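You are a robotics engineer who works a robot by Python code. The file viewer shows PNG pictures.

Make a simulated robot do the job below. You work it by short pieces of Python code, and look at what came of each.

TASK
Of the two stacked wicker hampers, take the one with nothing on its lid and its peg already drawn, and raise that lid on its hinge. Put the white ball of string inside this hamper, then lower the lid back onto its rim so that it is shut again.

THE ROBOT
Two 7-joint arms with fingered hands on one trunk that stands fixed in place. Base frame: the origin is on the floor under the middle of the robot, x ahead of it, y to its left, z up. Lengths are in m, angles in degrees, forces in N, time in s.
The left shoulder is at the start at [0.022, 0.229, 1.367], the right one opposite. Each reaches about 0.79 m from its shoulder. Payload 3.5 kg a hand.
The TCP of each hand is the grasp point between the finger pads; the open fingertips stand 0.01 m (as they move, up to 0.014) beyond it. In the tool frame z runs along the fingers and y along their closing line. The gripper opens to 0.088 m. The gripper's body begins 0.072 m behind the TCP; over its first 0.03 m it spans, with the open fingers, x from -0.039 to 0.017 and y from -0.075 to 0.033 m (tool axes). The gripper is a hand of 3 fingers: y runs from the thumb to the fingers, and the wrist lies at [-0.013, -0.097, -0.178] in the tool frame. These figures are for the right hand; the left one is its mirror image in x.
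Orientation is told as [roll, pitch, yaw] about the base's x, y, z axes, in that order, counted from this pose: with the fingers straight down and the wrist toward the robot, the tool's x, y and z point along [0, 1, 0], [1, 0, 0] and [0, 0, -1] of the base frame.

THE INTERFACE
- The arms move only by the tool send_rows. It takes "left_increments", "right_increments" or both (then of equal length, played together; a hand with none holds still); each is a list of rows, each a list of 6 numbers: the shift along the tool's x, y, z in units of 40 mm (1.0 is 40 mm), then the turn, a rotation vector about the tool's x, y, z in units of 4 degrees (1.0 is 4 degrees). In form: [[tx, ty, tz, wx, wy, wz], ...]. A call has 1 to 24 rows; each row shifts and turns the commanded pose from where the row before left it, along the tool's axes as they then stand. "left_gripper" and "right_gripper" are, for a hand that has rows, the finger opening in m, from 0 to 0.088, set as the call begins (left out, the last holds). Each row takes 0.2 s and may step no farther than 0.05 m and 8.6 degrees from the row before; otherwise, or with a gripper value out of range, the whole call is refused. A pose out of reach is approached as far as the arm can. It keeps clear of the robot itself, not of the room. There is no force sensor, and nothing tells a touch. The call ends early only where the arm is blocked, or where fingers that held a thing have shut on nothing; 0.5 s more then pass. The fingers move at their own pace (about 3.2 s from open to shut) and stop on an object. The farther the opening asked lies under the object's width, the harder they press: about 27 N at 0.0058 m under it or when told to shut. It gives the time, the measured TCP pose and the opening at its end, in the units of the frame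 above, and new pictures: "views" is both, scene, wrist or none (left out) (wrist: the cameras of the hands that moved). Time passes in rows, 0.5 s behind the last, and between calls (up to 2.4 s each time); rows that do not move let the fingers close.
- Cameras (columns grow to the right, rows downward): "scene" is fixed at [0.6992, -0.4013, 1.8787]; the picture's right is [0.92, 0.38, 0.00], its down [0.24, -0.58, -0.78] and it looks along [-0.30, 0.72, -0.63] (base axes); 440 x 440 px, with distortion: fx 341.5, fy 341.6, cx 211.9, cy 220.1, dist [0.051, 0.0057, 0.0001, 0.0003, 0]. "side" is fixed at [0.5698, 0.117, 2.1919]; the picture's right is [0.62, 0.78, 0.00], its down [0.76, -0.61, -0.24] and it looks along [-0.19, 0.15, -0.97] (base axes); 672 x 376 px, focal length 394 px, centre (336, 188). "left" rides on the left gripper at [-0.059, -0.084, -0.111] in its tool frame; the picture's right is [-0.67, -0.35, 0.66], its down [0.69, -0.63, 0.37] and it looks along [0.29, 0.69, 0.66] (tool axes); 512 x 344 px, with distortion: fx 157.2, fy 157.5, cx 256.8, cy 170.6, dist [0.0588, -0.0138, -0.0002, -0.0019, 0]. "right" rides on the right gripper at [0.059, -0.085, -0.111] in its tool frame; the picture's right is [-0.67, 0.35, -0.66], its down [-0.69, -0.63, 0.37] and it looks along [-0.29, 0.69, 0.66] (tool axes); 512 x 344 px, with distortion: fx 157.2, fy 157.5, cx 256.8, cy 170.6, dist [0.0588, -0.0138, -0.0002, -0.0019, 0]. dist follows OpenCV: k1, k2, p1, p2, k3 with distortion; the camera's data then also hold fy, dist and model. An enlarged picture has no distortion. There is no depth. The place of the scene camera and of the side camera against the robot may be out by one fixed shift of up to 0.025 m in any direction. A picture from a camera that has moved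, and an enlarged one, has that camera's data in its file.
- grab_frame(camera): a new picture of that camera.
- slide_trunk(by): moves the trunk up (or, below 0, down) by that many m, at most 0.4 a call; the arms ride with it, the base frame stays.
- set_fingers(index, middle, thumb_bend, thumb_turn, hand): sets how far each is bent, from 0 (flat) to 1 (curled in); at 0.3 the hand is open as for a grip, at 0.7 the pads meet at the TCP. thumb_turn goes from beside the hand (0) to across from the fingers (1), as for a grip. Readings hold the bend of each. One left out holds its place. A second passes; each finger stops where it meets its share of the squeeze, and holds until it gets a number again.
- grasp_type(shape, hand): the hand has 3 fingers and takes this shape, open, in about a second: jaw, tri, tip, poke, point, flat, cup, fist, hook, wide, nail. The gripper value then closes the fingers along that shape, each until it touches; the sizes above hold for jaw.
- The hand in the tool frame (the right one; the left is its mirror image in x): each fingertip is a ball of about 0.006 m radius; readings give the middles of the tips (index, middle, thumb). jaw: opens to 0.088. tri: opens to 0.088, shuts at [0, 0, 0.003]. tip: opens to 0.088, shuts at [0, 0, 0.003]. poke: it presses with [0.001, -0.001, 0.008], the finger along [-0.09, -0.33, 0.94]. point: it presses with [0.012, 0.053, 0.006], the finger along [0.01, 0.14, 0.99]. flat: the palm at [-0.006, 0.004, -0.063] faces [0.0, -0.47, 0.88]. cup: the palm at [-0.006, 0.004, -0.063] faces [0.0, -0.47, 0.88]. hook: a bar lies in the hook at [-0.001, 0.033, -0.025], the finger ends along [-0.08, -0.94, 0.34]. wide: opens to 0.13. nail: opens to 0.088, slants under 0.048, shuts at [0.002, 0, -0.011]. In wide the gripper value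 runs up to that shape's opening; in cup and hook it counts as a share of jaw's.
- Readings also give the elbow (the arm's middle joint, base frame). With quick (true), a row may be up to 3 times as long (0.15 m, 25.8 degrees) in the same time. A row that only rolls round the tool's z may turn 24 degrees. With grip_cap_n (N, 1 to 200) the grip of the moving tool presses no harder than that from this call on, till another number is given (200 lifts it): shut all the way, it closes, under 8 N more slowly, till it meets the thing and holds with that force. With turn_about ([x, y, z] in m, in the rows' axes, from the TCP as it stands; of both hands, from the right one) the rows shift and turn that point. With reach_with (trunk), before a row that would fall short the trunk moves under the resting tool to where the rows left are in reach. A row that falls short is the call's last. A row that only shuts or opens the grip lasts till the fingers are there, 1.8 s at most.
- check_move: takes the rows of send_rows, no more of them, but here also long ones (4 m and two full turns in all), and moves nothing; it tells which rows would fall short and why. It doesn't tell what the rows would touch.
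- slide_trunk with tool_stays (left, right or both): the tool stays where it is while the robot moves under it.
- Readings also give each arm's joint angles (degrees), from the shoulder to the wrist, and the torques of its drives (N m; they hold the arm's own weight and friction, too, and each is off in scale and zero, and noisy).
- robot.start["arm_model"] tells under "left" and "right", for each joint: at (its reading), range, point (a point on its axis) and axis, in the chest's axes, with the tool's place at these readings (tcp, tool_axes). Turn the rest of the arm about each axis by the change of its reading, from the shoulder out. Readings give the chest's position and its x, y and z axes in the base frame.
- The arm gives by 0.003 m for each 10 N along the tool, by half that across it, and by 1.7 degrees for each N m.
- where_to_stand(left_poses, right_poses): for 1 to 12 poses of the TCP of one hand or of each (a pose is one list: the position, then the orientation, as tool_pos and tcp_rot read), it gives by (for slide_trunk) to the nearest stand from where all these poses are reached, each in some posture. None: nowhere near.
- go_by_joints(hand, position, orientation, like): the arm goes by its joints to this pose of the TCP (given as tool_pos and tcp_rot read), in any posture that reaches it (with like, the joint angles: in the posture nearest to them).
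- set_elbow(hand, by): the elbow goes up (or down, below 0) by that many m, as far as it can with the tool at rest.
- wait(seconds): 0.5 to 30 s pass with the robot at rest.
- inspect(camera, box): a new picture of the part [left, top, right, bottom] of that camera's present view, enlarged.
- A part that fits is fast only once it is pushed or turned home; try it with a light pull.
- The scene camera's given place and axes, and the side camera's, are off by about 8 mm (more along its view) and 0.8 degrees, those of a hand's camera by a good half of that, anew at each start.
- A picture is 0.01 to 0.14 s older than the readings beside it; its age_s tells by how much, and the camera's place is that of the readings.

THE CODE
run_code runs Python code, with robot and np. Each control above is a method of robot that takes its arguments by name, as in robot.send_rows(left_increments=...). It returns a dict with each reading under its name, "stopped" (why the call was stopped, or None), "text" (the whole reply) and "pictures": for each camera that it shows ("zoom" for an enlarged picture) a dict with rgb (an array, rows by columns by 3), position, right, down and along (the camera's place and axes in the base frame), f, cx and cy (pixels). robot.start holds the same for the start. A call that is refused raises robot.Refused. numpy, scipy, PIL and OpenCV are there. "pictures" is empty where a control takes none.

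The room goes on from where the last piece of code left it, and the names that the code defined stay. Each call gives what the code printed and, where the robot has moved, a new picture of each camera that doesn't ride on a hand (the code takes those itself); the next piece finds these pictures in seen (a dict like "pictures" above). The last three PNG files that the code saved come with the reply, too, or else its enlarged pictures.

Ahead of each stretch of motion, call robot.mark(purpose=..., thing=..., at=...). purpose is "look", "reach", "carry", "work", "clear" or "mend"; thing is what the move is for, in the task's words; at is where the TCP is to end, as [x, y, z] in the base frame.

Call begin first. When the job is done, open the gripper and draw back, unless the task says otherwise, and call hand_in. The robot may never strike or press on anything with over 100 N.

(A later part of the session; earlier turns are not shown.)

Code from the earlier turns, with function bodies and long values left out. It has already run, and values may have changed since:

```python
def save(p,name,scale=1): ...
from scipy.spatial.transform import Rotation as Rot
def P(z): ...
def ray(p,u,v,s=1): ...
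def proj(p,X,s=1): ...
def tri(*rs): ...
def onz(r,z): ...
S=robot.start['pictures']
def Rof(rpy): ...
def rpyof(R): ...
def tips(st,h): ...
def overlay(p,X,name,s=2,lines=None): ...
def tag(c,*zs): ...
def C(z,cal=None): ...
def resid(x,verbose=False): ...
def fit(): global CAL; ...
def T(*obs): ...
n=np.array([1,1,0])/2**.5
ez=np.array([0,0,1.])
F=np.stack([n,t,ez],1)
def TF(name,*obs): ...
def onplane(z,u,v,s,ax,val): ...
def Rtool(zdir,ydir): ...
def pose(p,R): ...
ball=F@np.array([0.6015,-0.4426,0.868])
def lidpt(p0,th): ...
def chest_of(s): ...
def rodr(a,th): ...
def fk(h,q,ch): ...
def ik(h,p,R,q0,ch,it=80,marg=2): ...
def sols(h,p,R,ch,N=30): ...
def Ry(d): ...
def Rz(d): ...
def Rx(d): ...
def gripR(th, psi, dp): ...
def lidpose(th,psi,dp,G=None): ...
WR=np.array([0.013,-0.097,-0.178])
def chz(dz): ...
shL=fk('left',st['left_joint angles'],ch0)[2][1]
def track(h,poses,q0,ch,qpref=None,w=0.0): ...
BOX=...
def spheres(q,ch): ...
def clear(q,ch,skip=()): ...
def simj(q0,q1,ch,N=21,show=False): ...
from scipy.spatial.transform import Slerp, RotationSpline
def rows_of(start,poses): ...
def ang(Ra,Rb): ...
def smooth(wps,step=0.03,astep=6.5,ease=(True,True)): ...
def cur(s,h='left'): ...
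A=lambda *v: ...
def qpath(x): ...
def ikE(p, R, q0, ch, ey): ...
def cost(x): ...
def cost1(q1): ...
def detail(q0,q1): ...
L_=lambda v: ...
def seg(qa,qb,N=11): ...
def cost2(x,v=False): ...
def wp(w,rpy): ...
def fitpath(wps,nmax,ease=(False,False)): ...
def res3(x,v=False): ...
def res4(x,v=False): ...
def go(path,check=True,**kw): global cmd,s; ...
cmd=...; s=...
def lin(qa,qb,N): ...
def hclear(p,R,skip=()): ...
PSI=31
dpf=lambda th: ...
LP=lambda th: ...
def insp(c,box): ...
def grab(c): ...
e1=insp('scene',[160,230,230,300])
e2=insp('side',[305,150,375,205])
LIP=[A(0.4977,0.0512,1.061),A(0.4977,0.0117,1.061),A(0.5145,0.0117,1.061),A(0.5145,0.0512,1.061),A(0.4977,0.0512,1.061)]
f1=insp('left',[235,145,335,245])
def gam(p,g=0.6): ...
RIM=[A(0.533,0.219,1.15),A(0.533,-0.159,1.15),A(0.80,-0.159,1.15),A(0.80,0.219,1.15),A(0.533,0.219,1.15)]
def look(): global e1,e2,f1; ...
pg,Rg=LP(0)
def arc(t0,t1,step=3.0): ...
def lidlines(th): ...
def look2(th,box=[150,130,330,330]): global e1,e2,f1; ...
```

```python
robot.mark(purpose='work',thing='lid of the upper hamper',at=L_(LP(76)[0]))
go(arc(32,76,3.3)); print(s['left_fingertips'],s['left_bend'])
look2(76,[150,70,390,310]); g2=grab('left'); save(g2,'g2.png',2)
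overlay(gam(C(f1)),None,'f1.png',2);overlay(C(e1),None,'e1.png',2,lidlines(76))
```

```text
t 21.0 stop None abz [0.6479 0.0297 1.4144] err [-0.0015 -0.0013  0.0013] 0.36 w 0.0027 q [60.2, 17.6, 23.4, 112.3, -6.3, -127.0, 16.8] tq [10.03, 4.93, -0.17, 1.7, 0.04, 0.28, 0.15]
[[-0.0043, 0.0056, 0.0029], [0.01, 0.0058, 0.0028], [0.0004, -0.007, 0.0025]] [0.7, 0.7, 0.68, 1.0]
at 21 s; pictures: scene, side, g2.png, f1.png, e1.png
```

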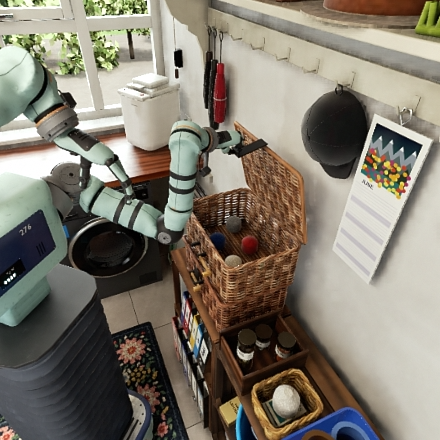

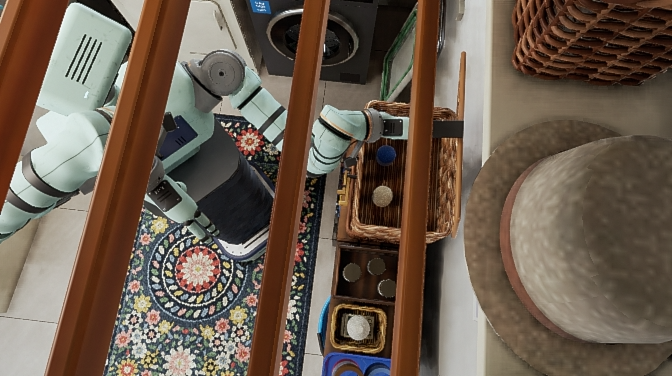

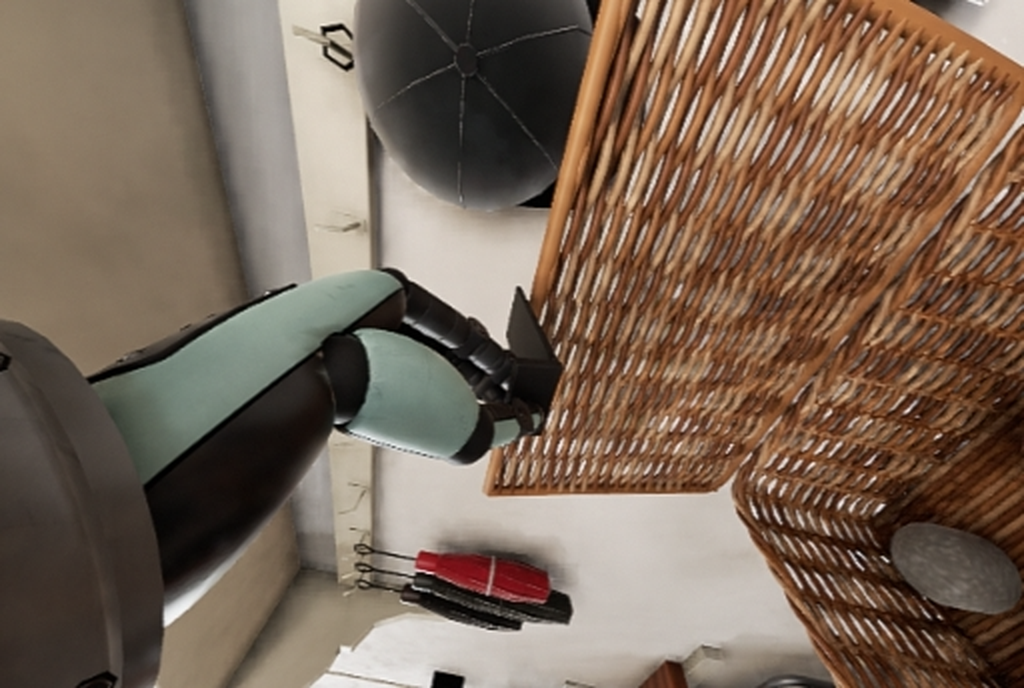

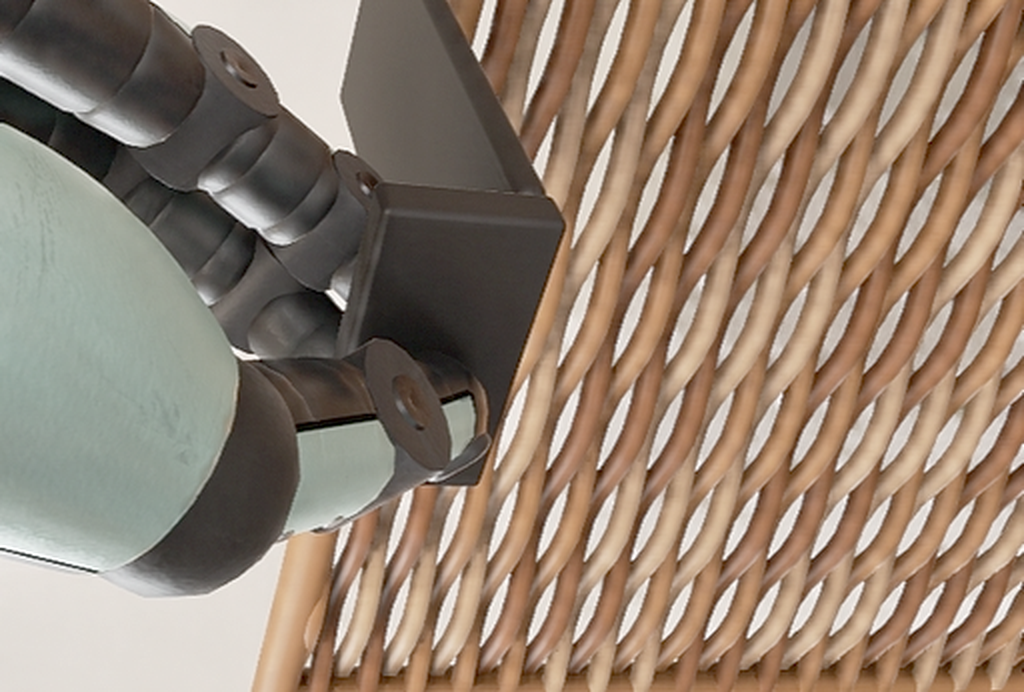

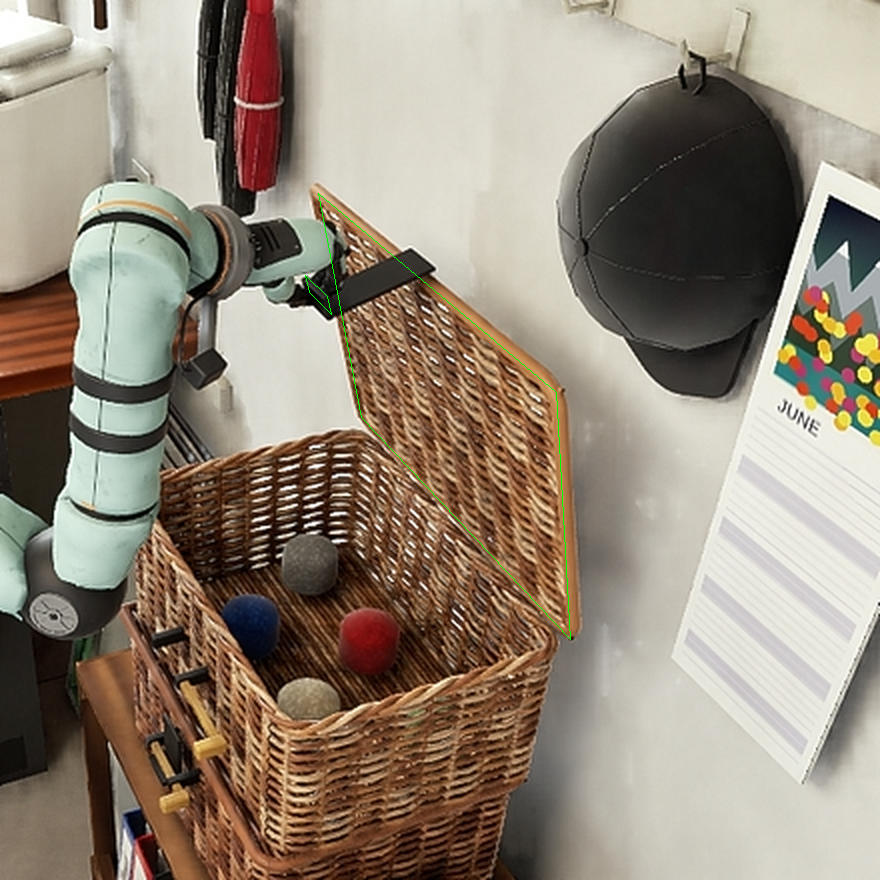

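```python
btn=TF('button',(e1,582,247,2),(g2,465,60,2)); TF('loop',(e1,693,72,2),(g2,338,47,2))
h1=insp('scene',[290,80,395,185]); h2=insp('left',[160,0,320,115])
for th in (80,85,90,95,100,103,105): print(th,lidpt([0.526,-0.12,1.15],th),lidpt([0.53,-0.12,1.157],th))
def edge(th): return [F@lidpt([0.526,b,1.152],th) for b in (-0.16,-0.05)]
overlay(gam(C(h1)),None,'h1.png',2,[edge(th) for th in (85,90,95,100)]);overlay(gam(C(h2)),None,'h2.png',2,[edge(th) for th in (85,90,95,100)])
h3=insp('right',[0,0,256,120]); save(P(h3),'h3.png',2)
print(s['text'])
```

```text
button abz [ 0.7859 -0.105   1.4877] [0.0013 0.0013]
loop abz [ 0.8506 -0.1049  1.6005] [0.0011 0.0011]
80 [ 0.7608 -0.12    1.4178] [ 0.7684 -0.12    1.4151]
85 [ 0.7848 -0.12    1.4205] [ 0.7922 -0.12    1.4171]
90 [ 0.809 -0.12   1.421] [ 0.816 -0.12   1.417]
95 [ 0.8331 -0.12    1.4194] [ 0.8397 -0.12    1.4148]
100 [ 0.857  -0.12    1.4157] [ 0.8632 -0.12    1.4106]
103 [ 0.8712 -0.12    1.4126] [ 0.8771 -0.12    1.4071]
105 [ 0.8805 -0.12    1.41  ] [ 0.8862 -0.12    1.4043]
time: 21.0
left_tool_pos: [0.4371, 0.4791, 1.4144]
left_tcp_rot: [34.0, -27.4, 35.7]
left_gripper_width: 0.0027
left_shape: jaw
left_bend: [0.7, 0.7, 0.68, 1.0]
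left_fingertips: [[-0.0043, 0.0056, 0.0029], [0.01, 0.0058, 0.0028], [0.0004, -0.007, 0.0025]]
left_joint angles: [60.2, 17.6, 23.4, 112.3, -6.3, -127.0, 16.8]
left_joint torques: [10.03, 4.93, -0.17, 1.7, 0.04, 0.28, 0.15]
left_elbow: [0.3011, 0.2879, 1.2203]
right_tool_pos: [0.3415, 0.0249, 1.53]
right_tcp_rot: [0.1, 0.1, 0.0]
right_gripper_width: 0.0878
right_shape: jaw
right_bend: [0.3, 0.3, 0.3, 0.97]
right_fingertips: [[0.0044, 0.0488, 0.0022], [-0.0087, 0.0507, 0.0033], [-0.0002, -0.0504, 0.0017]]
right_joint angles: [144.7, 42.0, -80.3, 85.5, -109.3, 116.6, -143.2]
right_joint torques: [8.0, 4.28, 2.71, -2.82, -0.28, -0.2, 0.06]
right_elbow: [0.1838, -0.2566, 1.6204]
left joints allow a turn about the tool's z of: [220.0, -130.0]
trunk travel left (down, up): [-0.405, 0.05]
chest position: [-0.0267, -0.0004, 1.3362]
chest axes: [[1.0, -0.0001, -0.0089], [0.0001, 1.0, 0.0], [0.0089, 0.0, 1.0]]
at 21 s; pictures: h1.png, h2.png, h3.png
```

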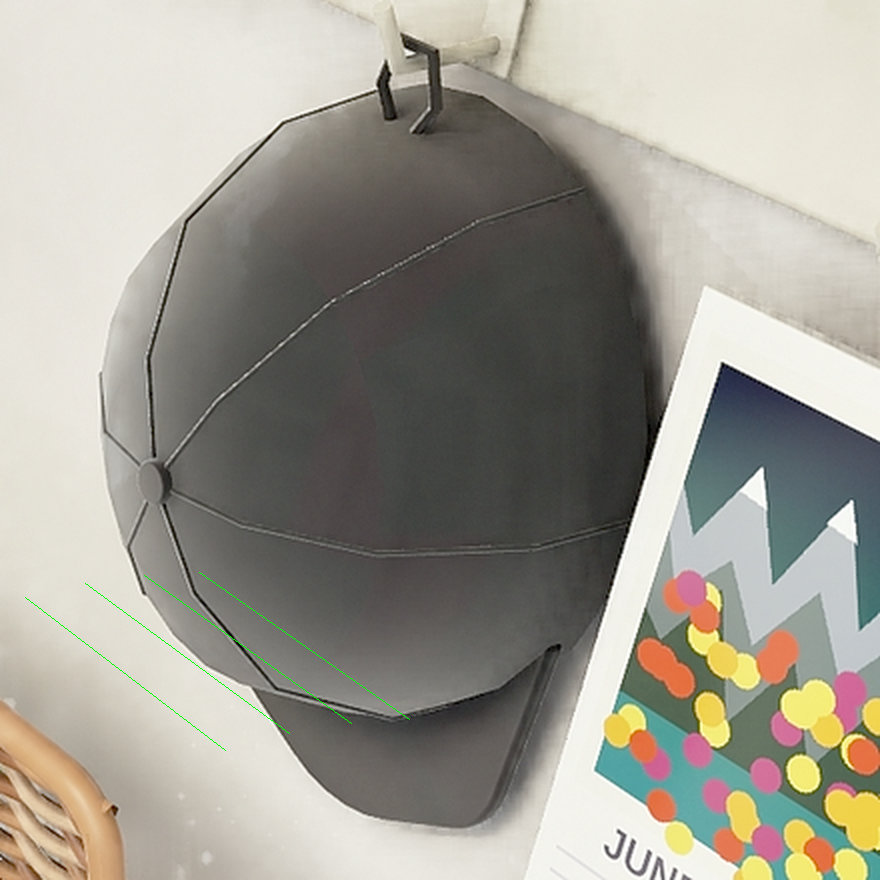

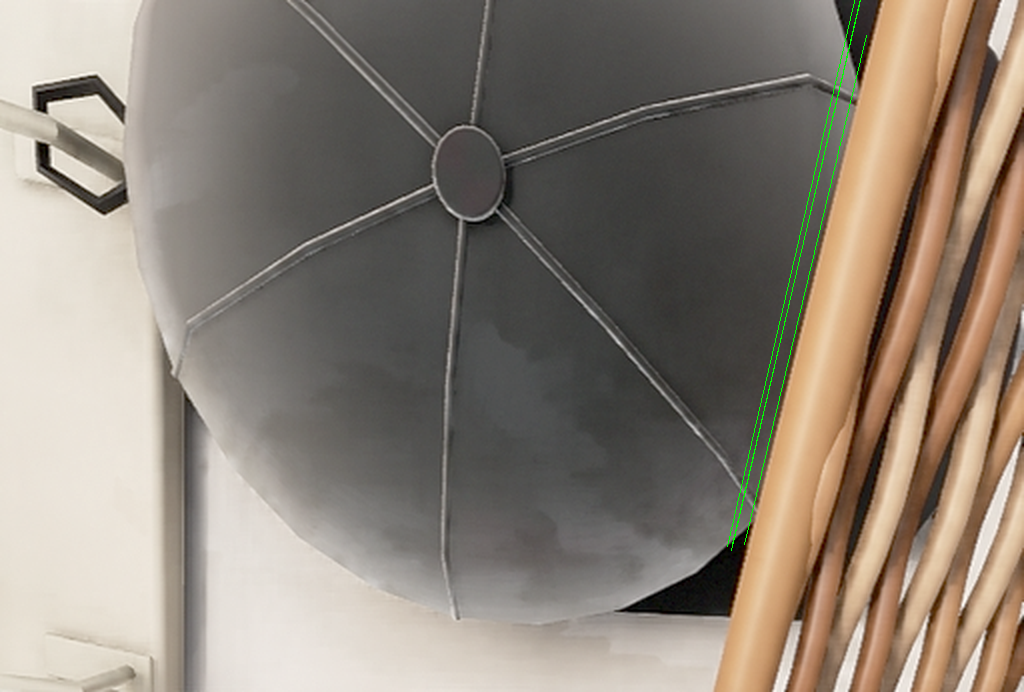

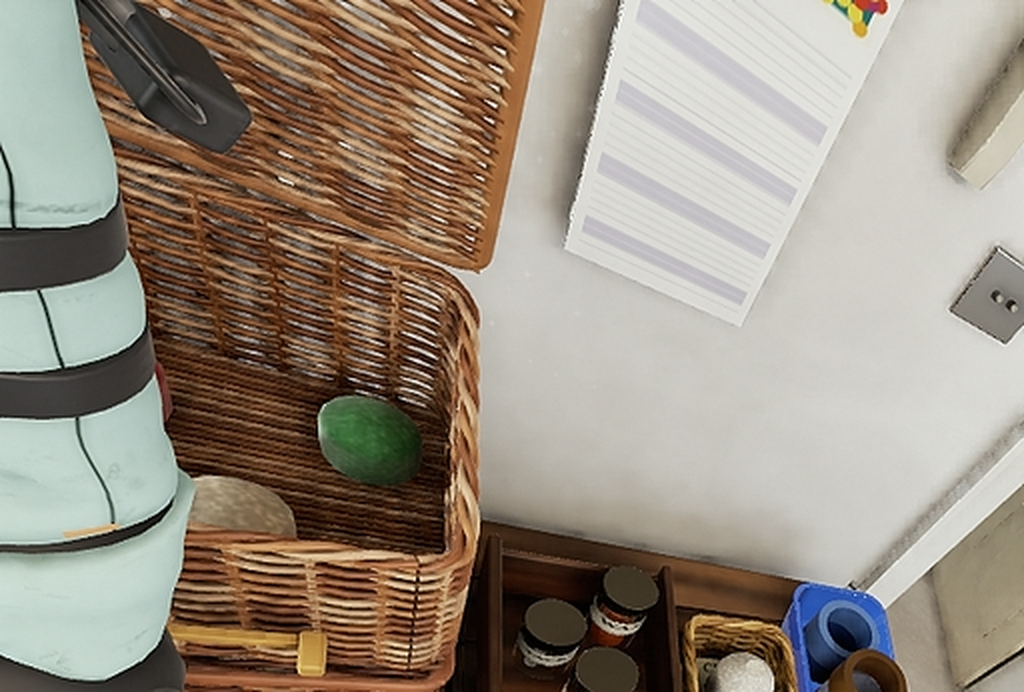

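```python
btn=TF('button',(h1,150,483,2),(h2,468,174,2))
pts_=[TF('k1',(h1,195,597,2),(h2,645,111,2)),TF('k2',(h1,275,688,2),(h2,808,78,2)),TF('k1b',(h1,129,548,2),(h2,603,318,2))]
for p in pts_: print(p[0].round(4),np.hypot(p[1]-btn[1],p[2]-btn[2]).round(4))
# further seam points in the seam's plane
dirv=np.r_[0,pts_[1][1:]-btn[1:]]; nn=np.cross([1,0,0],dirv)
for u,v in ((393,718),(470,698)):
    o,d=ray(C(h1),u,v,2);o=o@F;d=d@F;p=o+d*((btn-o)@nn)/(d@nn);print(p,np.hypot(p[1]-btn[1],p[2]-btn[2]).round(4))
print('lid corner',TF('lidFL',(e1,315,184,2),(g2,485,496,2)),lidpt([0.526,0.225,1.15],76))
print(TF('haspTR',(e1,435,266,2),(g2,519,286,2)),lidpt([0.5163,0.0127,1.154],76))
for th in (86,88,90,95,100): print(th,robot.check_move(left_increments=rows_of(cmd,arc(76,th,2)))['text'].split('\n')[0])
```

```text
button abz [ 0.7843 -0.1044  1.4868] [0.0009 0.0009]
k1 abz [ 0.7949 -0.1226  1.4553] [0.0016 0.0016]
k2 abz [ 0.8198 -0.1397  1.4259] [0.0009 0.0009]
k1b abz [ 0.7939 -0.0883  1.4567] [0.0018 0.0018]
0.7949 0.0364
0.8198 0.0704
0.7939 0.0341
[ 0.8629 -0.1492  1.4095] 0.0894
[ 0.8941 -0.149   1.4098] 0.0889
lidFL abz [0.7405 0.2251 1.4155] [0.0025 0.0025]
lid corner [0.7405 0.2251 1.4155] [0.7418 0.225  1.4142]
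haspTR abz [0.7422 0.0106 1.4282] [0.0002 0.0002]
[0.7422 0.0106 1.4282] [0.7433 0.0127 1.4246]
86 every row is in reach
88 every row is in reach
90 every row is in reach
95 every row is in reach
100 every row is in reach
at 21 s; pictures: scene, side
```

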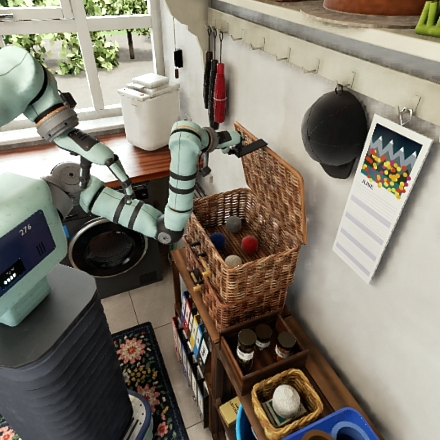

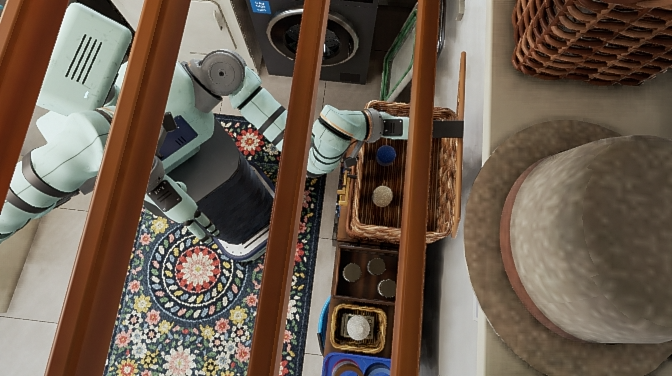

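```python
robot.mark(purpose='work',thing='lid of the upper hamper',at=L_(LP(89.5)[0]))
tq0=np.array(s['left_joint torques'])
go(arc(76,85.5,2)); print(s['left_fingertips'],s['left_bend'])
e=(cur(s)[0]-cmd[0])@F; dtq=np.array(s['left_joint torques'])-tq0; print(dtq)
if abs(e[0])<0.004 and np.abs(dtq[4:]).max()<0.6 and abs(s['left_fingertips'][2][1]+0.007)<0.001:
    go(arc(85.5,89.5,1.2)); print(s['left_fingertips'],s['left_bend'])
f1=insp('left',[235,155,315,245]); h1b=insp('scene',[290,80,395,185]); g3=grab('left')
save(gam(f1),'f1.png',2);save(gam(h1b),'h1.png',2);save(gam(g3,0.8),'g3.png',2)
```

```text
t 23.0 stop None abz [0.6937 0.0297 1.4357] err [-0.0022 -0.0013  0.0009] 0.36 w 0.0023 q [69.5, 23.2, 27.5, 94.7, -3.6, -127.5, 16.8] tq [10.29, 4.76, 0.19, 0.89, 0.49, 0.15, 0.11]
[[-0.0058, 0.0061, 0.0029], [0.0098, 0.0055, 0.0032], [-0.0015, -0.0074, 0.0018]] [0.7, 0.7, 0.68, 1.0]
[ 0.26 -0.17  0.36 -0.81  0.45 -0.13 -0.04]
t 24.7 stop None abz [0.7132 0.0303 1.4456] err [-0.0032 -0.0007  0.004 ] 0.18 w 0.0023 q [73.6, 25.9, 28.8, 85.9, -3.2, -126.5, 16.6] tq [9.52, 3.81, -0.41, 1.4, 0.34, 0.07, 0.16]
[[-0.0058, 0.0061, 0.0029], [0.0098, 0.0055, 0.0032], [-0.0015, -0.0074, 0.0018]] [0.7, 0.7, 0.68, 1.0]
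at 25 s; pictures: scene, side, f1.png, h1.png, g3.png
```

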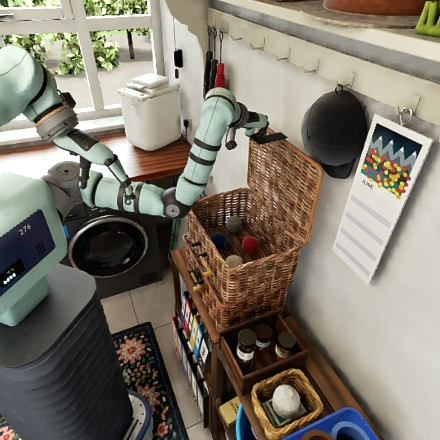

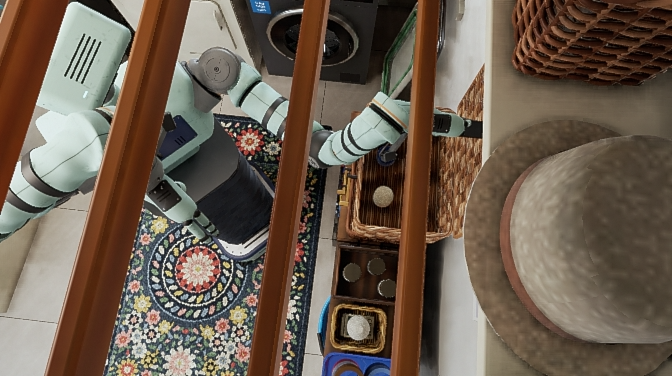

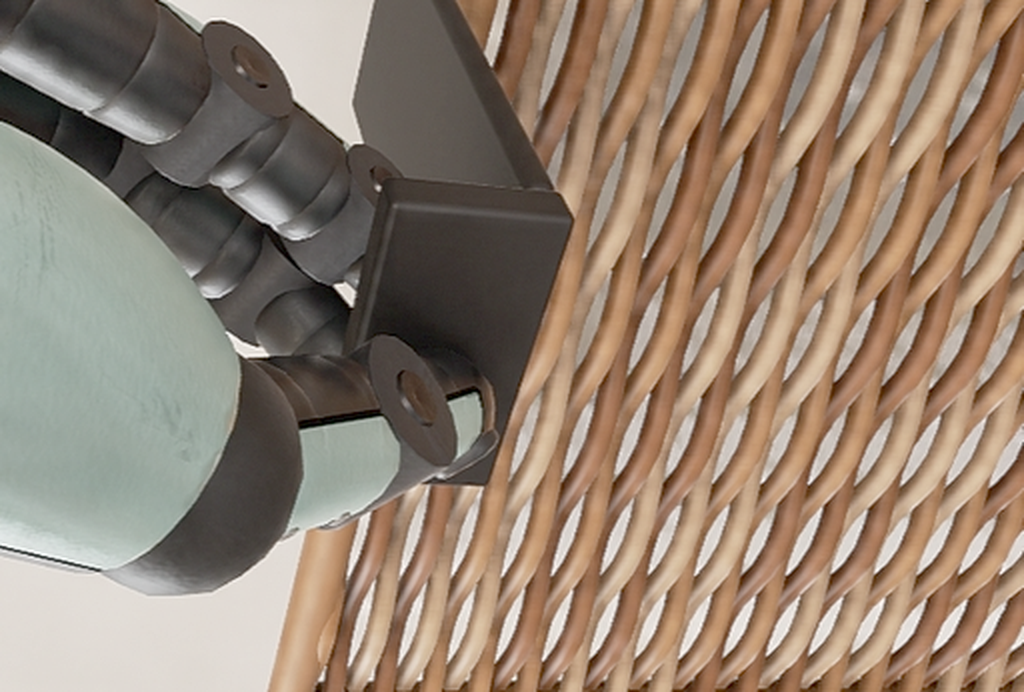

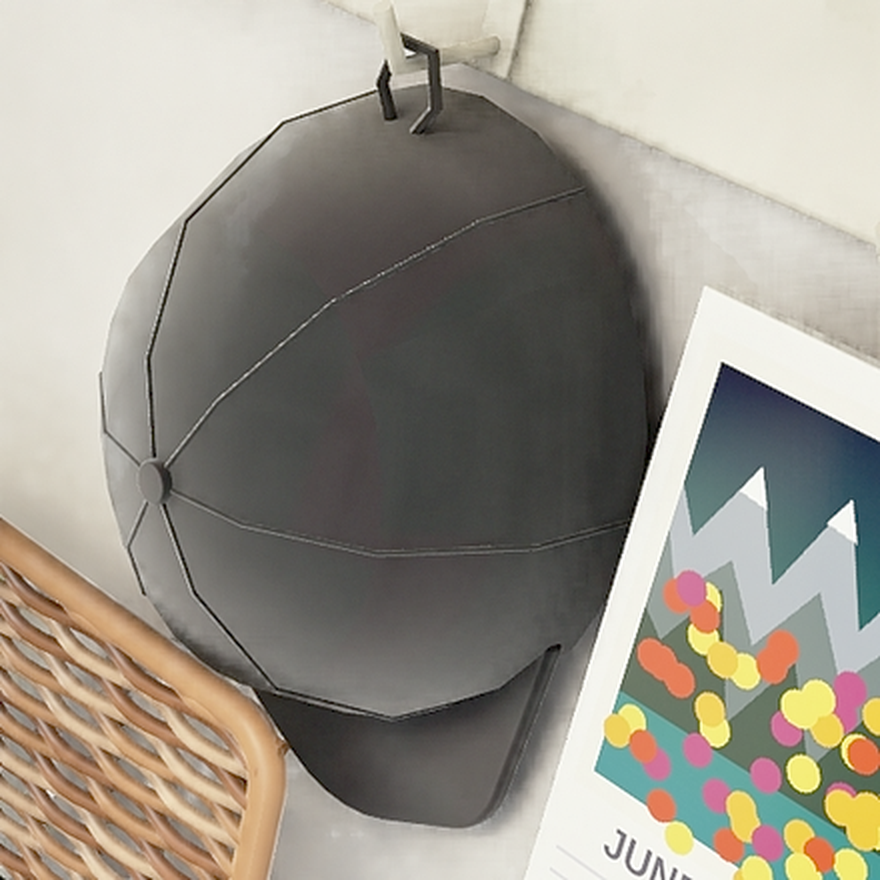

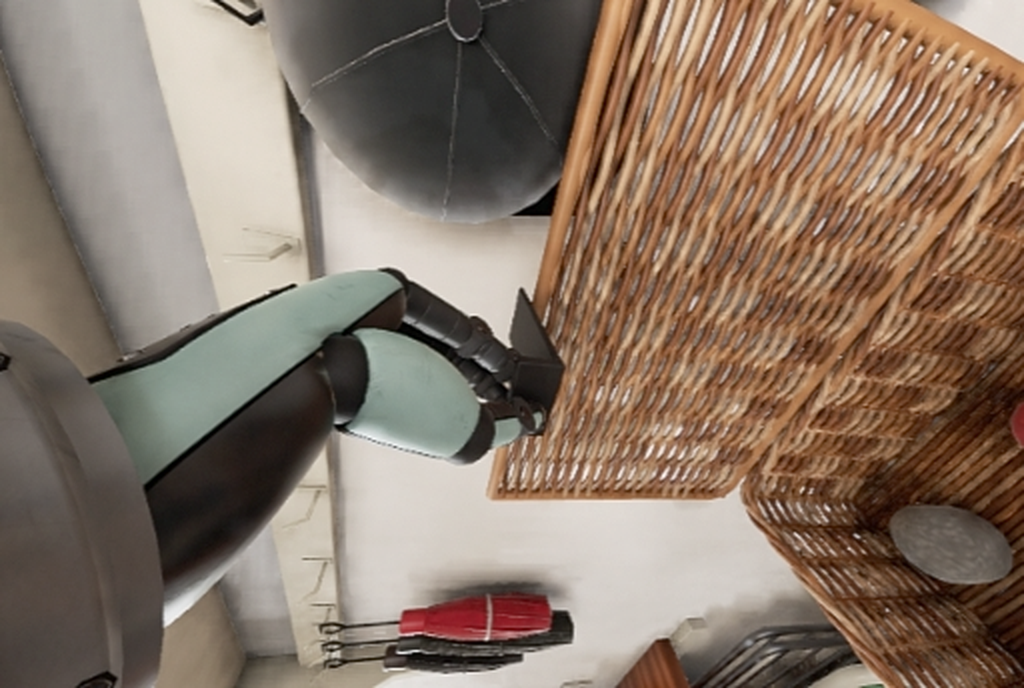

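```python
robot.mark(purpose='clear',thing='lid of the upper hamper',at=L_(cmd[0]+[0,0,0.002]))
go([(cmd[0]+[0,0,0.001],cmd[1])]+[(cmd[0]+[0,0,0.002],cmd[1])]*3,left_gripper=0.022)
f1=insp('left',[235,155,315,245]); h1c=insp('scene',[290,80,395,185]); e1=insp('scene',[230,100,300,170])
save(gam(f1),'f1.png',2);save(gam(h1c),'h1.png',2);save(gam(e1,0.8),'e1.png',2)
```

```text
t 27.2 stop None abz [0.714  0.0317 1.4446] err [-0.0024  0.0007  0.001 ] 0.08 w 0.0223 q [73.6, 25.8, 28.9, 86.4, -3.2, -126.7, 16.3] tq [12.42, 5.42, -1.11, 3.08, -0.01, 0.19, 0.12]
at 27 s; pictures: scene, side, f1.png, h1.png, e1.png
```

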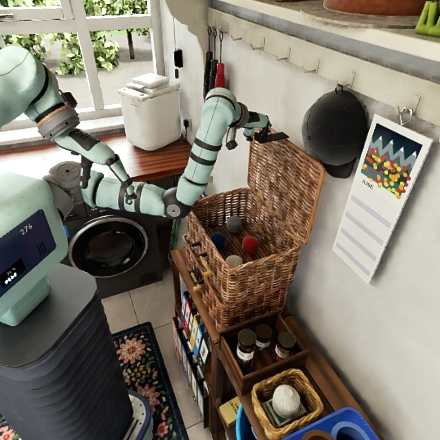

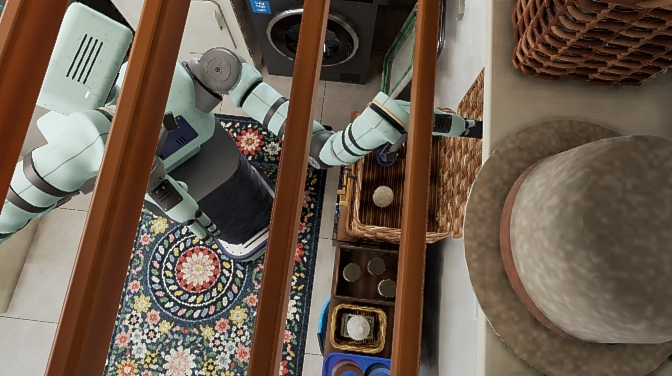

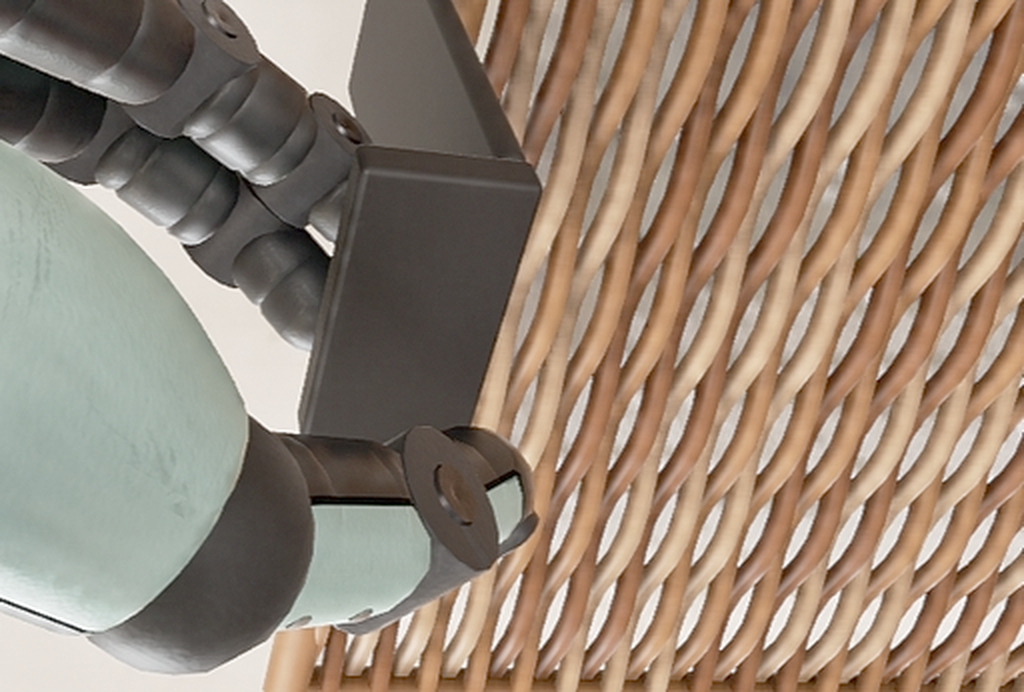

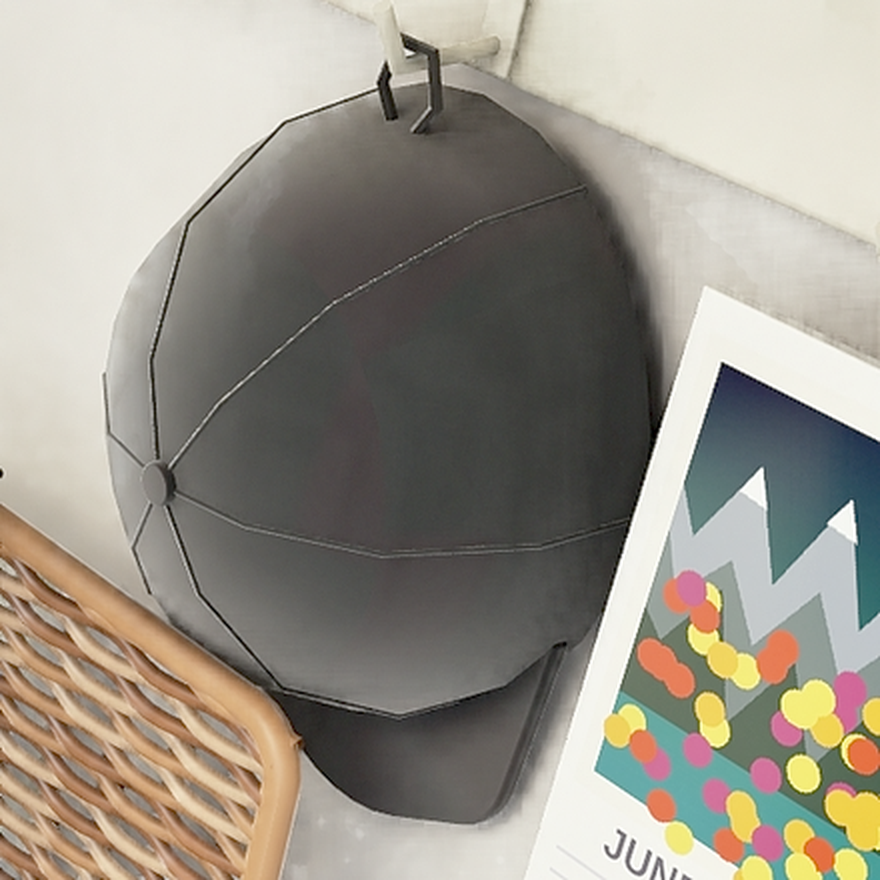

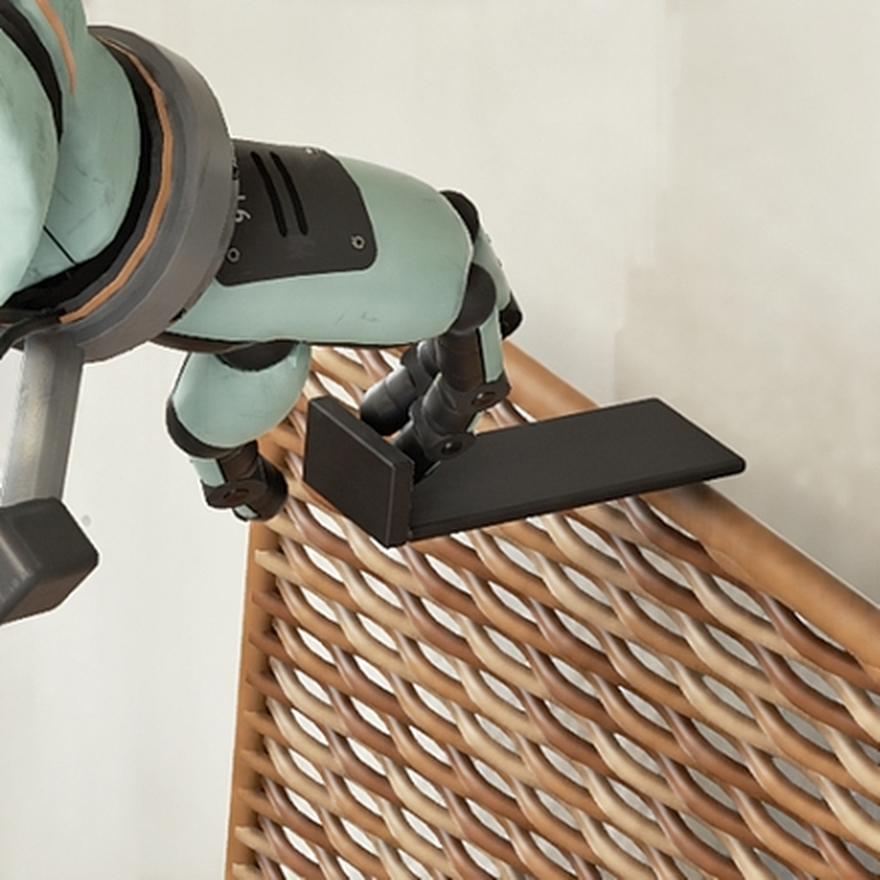

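```python
up=F@Ry(90)@Rz(PSI)@[-1,0,0]
robot.mark(purpose='clear',thing='lid of the upper hamper',at=L_(cmd[0]+0.007*ez+0.003*n))
p_,R_=cmd
go([(p_+u*(0.007*ez+0.003*n),R_) for u in (0.5,1)])
f1=insp('left',[235,155,315,245]); h1d=insp('scene',[290,80,395,185]); e1=insp('scene',[230,100,300,170])
save(gam(f1),'f1.png',2);save(gam(h1d),'h1.png',2);overlay(gam(C(e1),0.8),tips(s,'left'),'e1.png',2,lidlines(90.5))
```

```text
t 28.0 stop None abz [0.7188 0.0316 1.4506] err [-0.0006  0.0006  0.    ] 0.1 w 0.0223 q [74.7, 26.6, 28.8, 84.6, -3.2, -126.3, 16.3] tq [12.61, 5.55, -1.48, 2.91, -0.05, 0.25, 0.11]
at 28 s; pictures: scene, side, f1.png, h1.png, e1.png
```

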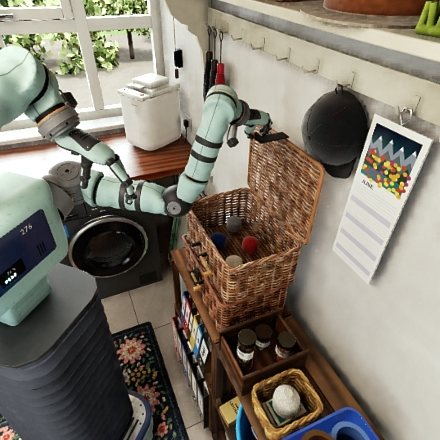

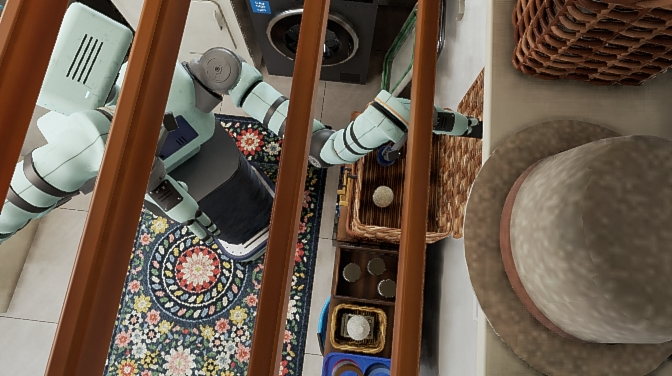

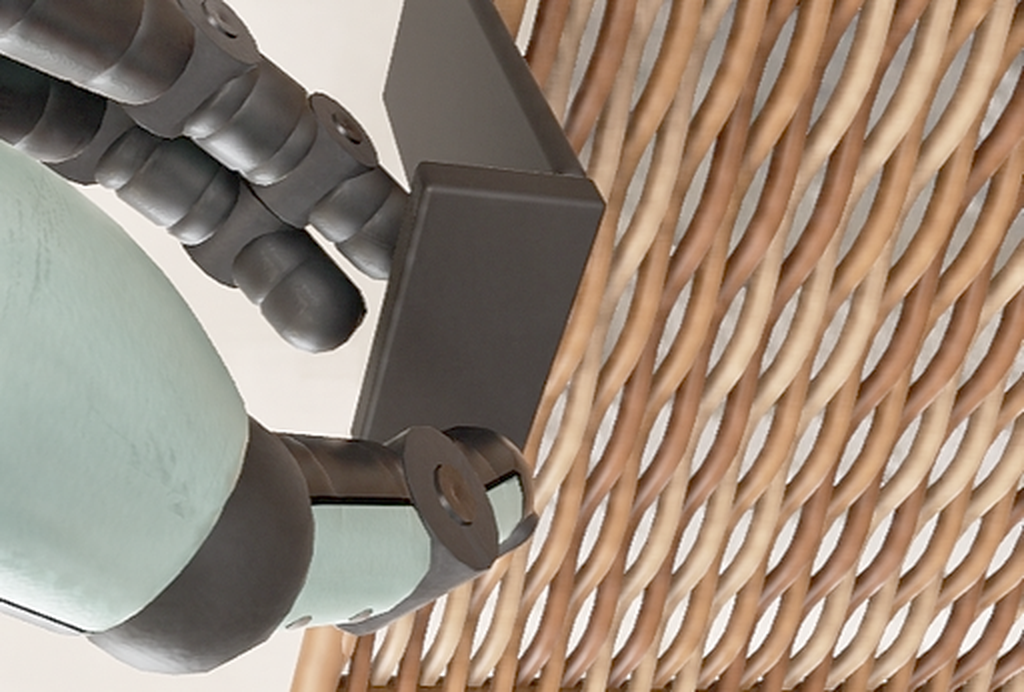

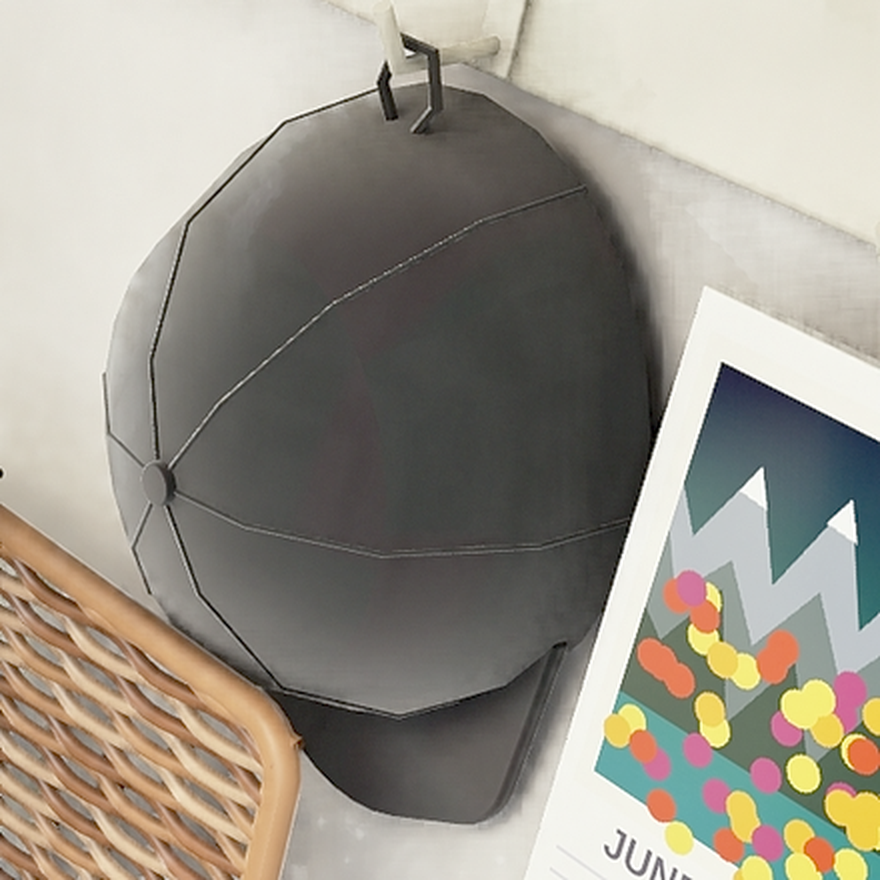

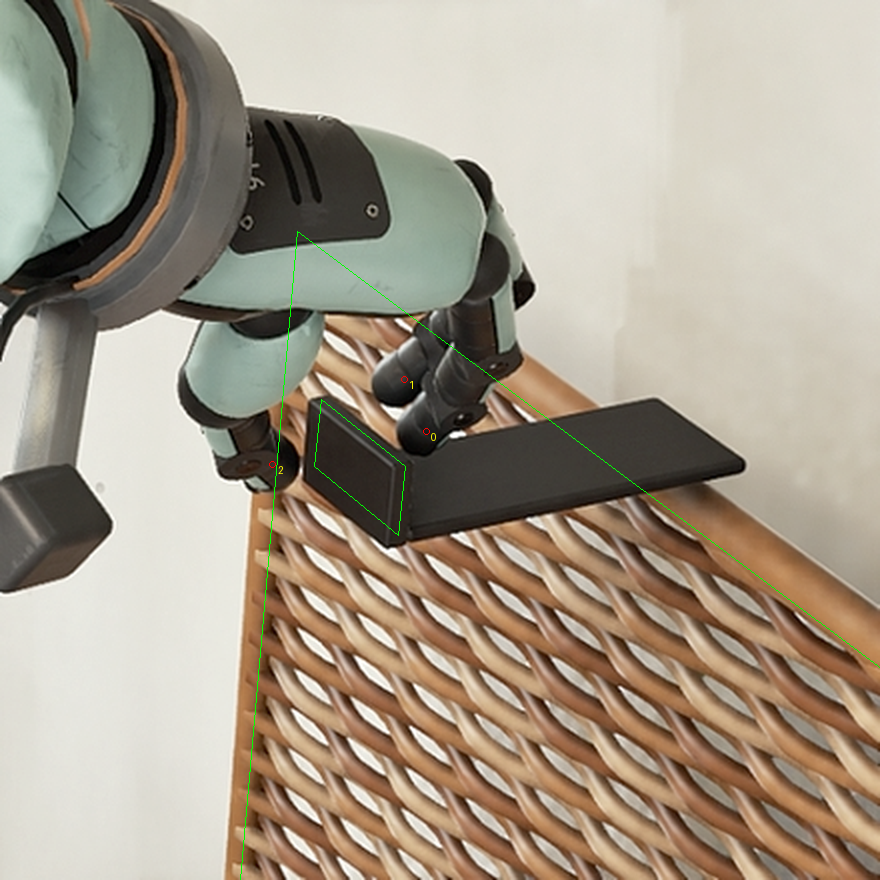

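```python
BOX['lid']=([0.80,-0.168,1.14],[0.82,0.228,1.425]); BOX['plateup']=([0.716,0.011,1.428],[0.82,0.052,1.434]); BOX['lipup']=([0.716,0.011,1.428],[0.724,0.052,1.452]); plate_box=BOX.pop('plate')
p_rel,R_rel=cmd
Rb=Rof([0,-12,22])
pov=A(0.565,-0.365,1.415)
wps=[cmd,(p_rel+A(-0.002,-0.008,0.026),R_rel),(A(0.66,-0.06,1.48),Slerp([0,1],Rot.from_matrix([R_rel,Rb]))(0.25).as_matrix()),(pov,Rb)]
path=smooth(wps,0.03,5); print(len(path),[hclear(*w) for w in path[:7]],[(w[0]@F).round(3) for w in path[:6]])
print(np.linalg.norm(pov+Rb@WR-shL)); print(robot.check_move(left_increments=rows_of(cmd,path))['text'])
```

```text
18 [(0.013, 'lipup', 4), (0.014, 'cap', 5), (0.019, 'cap', 5), (0.036, 'cap', 5), (0.052, 'cap', 5), (0.064, 'cap', 5), (0.076, 'cap', 5)] [array([0.719, 0.029, 1.462]), array([0.716, 0.019, 1.477]), array([ 0.699, -0.004,  1.479]), array([ 0.682, -0.026,  1.48 ]), array([ 0.666, -0.05 ,  1.48 ]), array([ 0.653, -0.075,  1.48 ])]
0.5611573830336587
every row is in reach
left fingertips at the last pose, as now bent (base frame): [[0.674, 0.142, 1.414], [0.669, 0.155, 1.415], [0.64, 0.133, 1.409]]
at 28 s; pictures: scene, side
```

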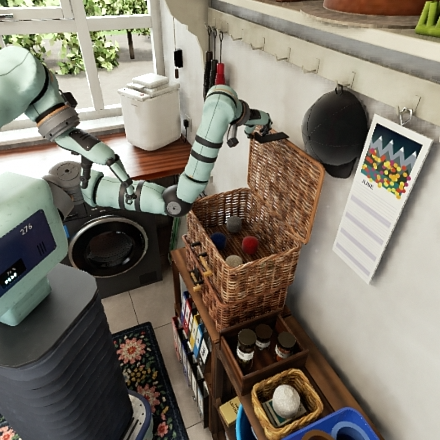

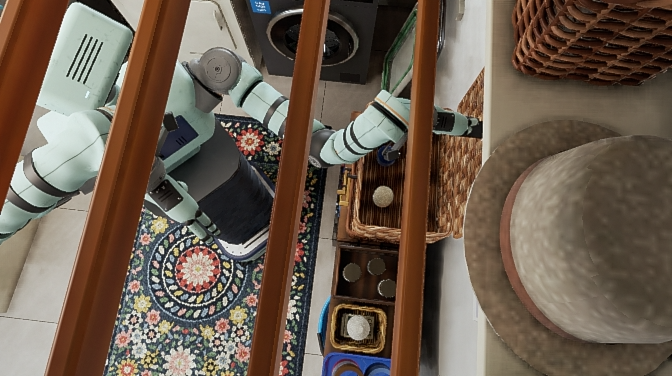

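```python
robot.mark(purpose='reach',thing='white ball of string',at=L_(ball))
go(path,left_gripper=0.088); print(s['text']); print(np.array(s['left_elbow'])@F)
g4=grab('left'); save(gam(g4,0.9),'g4.png',2)
i1=insp('scene',[165,160,315,310]); i2=insp('side',[330,90,480,250]); save(P(i1),'i1.png',2);save(gam(i2,0.8),'i2.png',1.5)
```

```text
t 32.6 stop None abz [ 0.5619 -0.3647  1.4148] err [-0.0031  0.0003 -0.0002] 0.2 w 0.0805 q [94.7, -1.3, 26.4, 51.3, 2.1, -114.8, 57.5] tq [14.41, 6.15, -0.8, 4.72, -0.07, 0.12, 0.1]
time: 32.6
left_tool_pos: [0.6552, 0.1394, 1.4148]
left_tcp_rot: [0.0, -12.0, 21.8]
left_gripper_width: 0.0805
left_shape: jaw
left_bend: [0.3, 0.3, 0.35, 0.97]
left_fingertips: [[-0.0057, 0.0497, 0.0022], [0.0093, 0.0503, 0.0029], [-0.0003, -0.0506, 0.0012]]
left_joint angles: [94.7, -1.3, 26.4, 51.3, 2.1, -114.8, 57.5]
left_joint torques: [14.41, 6.15, -0.8, 4.72, -0.07, 0.12, 0.1]
left_elbow: [0.3215, 0.1397, 1.3689]
right_tool_pos: [0.3429, 0.0258, 1.5301]
right_tcp_rot: [0.1, 0.1, 0.0]
right_gripper_width: 0.0878
right_shape: jaw
right_bend: [0.3, 0.3, 0.3, 0.97]
right_fingertips: [[0.0044, 0.0488, 0.0022], [-0.0087, 0.0507, 0.0033], [-0.0002, -0.0504, 0.0017]]
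right_joint angles: [145.2, 42.0, -80.4, 85.0, -109.2, 116.9, -143.7]
right_joint torques: [7.57, 4.37, 2.83, -2.88, -0.31, -0.15, 0.11]
right_elbow: [0.1848, -0.2546, 1.6195]
left joints allow a turn about the tool's z of: [70.0, -30.0]
trunk travel left (down, up): [-0.405, 0.05]
chest position: [-0.0249, -0.0006, 1.332]
chest axes: [[0.9999, 0.0, -0.011], [0.0, 1.0, 0.0001], [0.011, -0.0001, 0.9999]]
[ 0.3261 -0.1286  1.3689]
at 34 s; pictures: scene, side, g4.png, i1.png, i2.png
```

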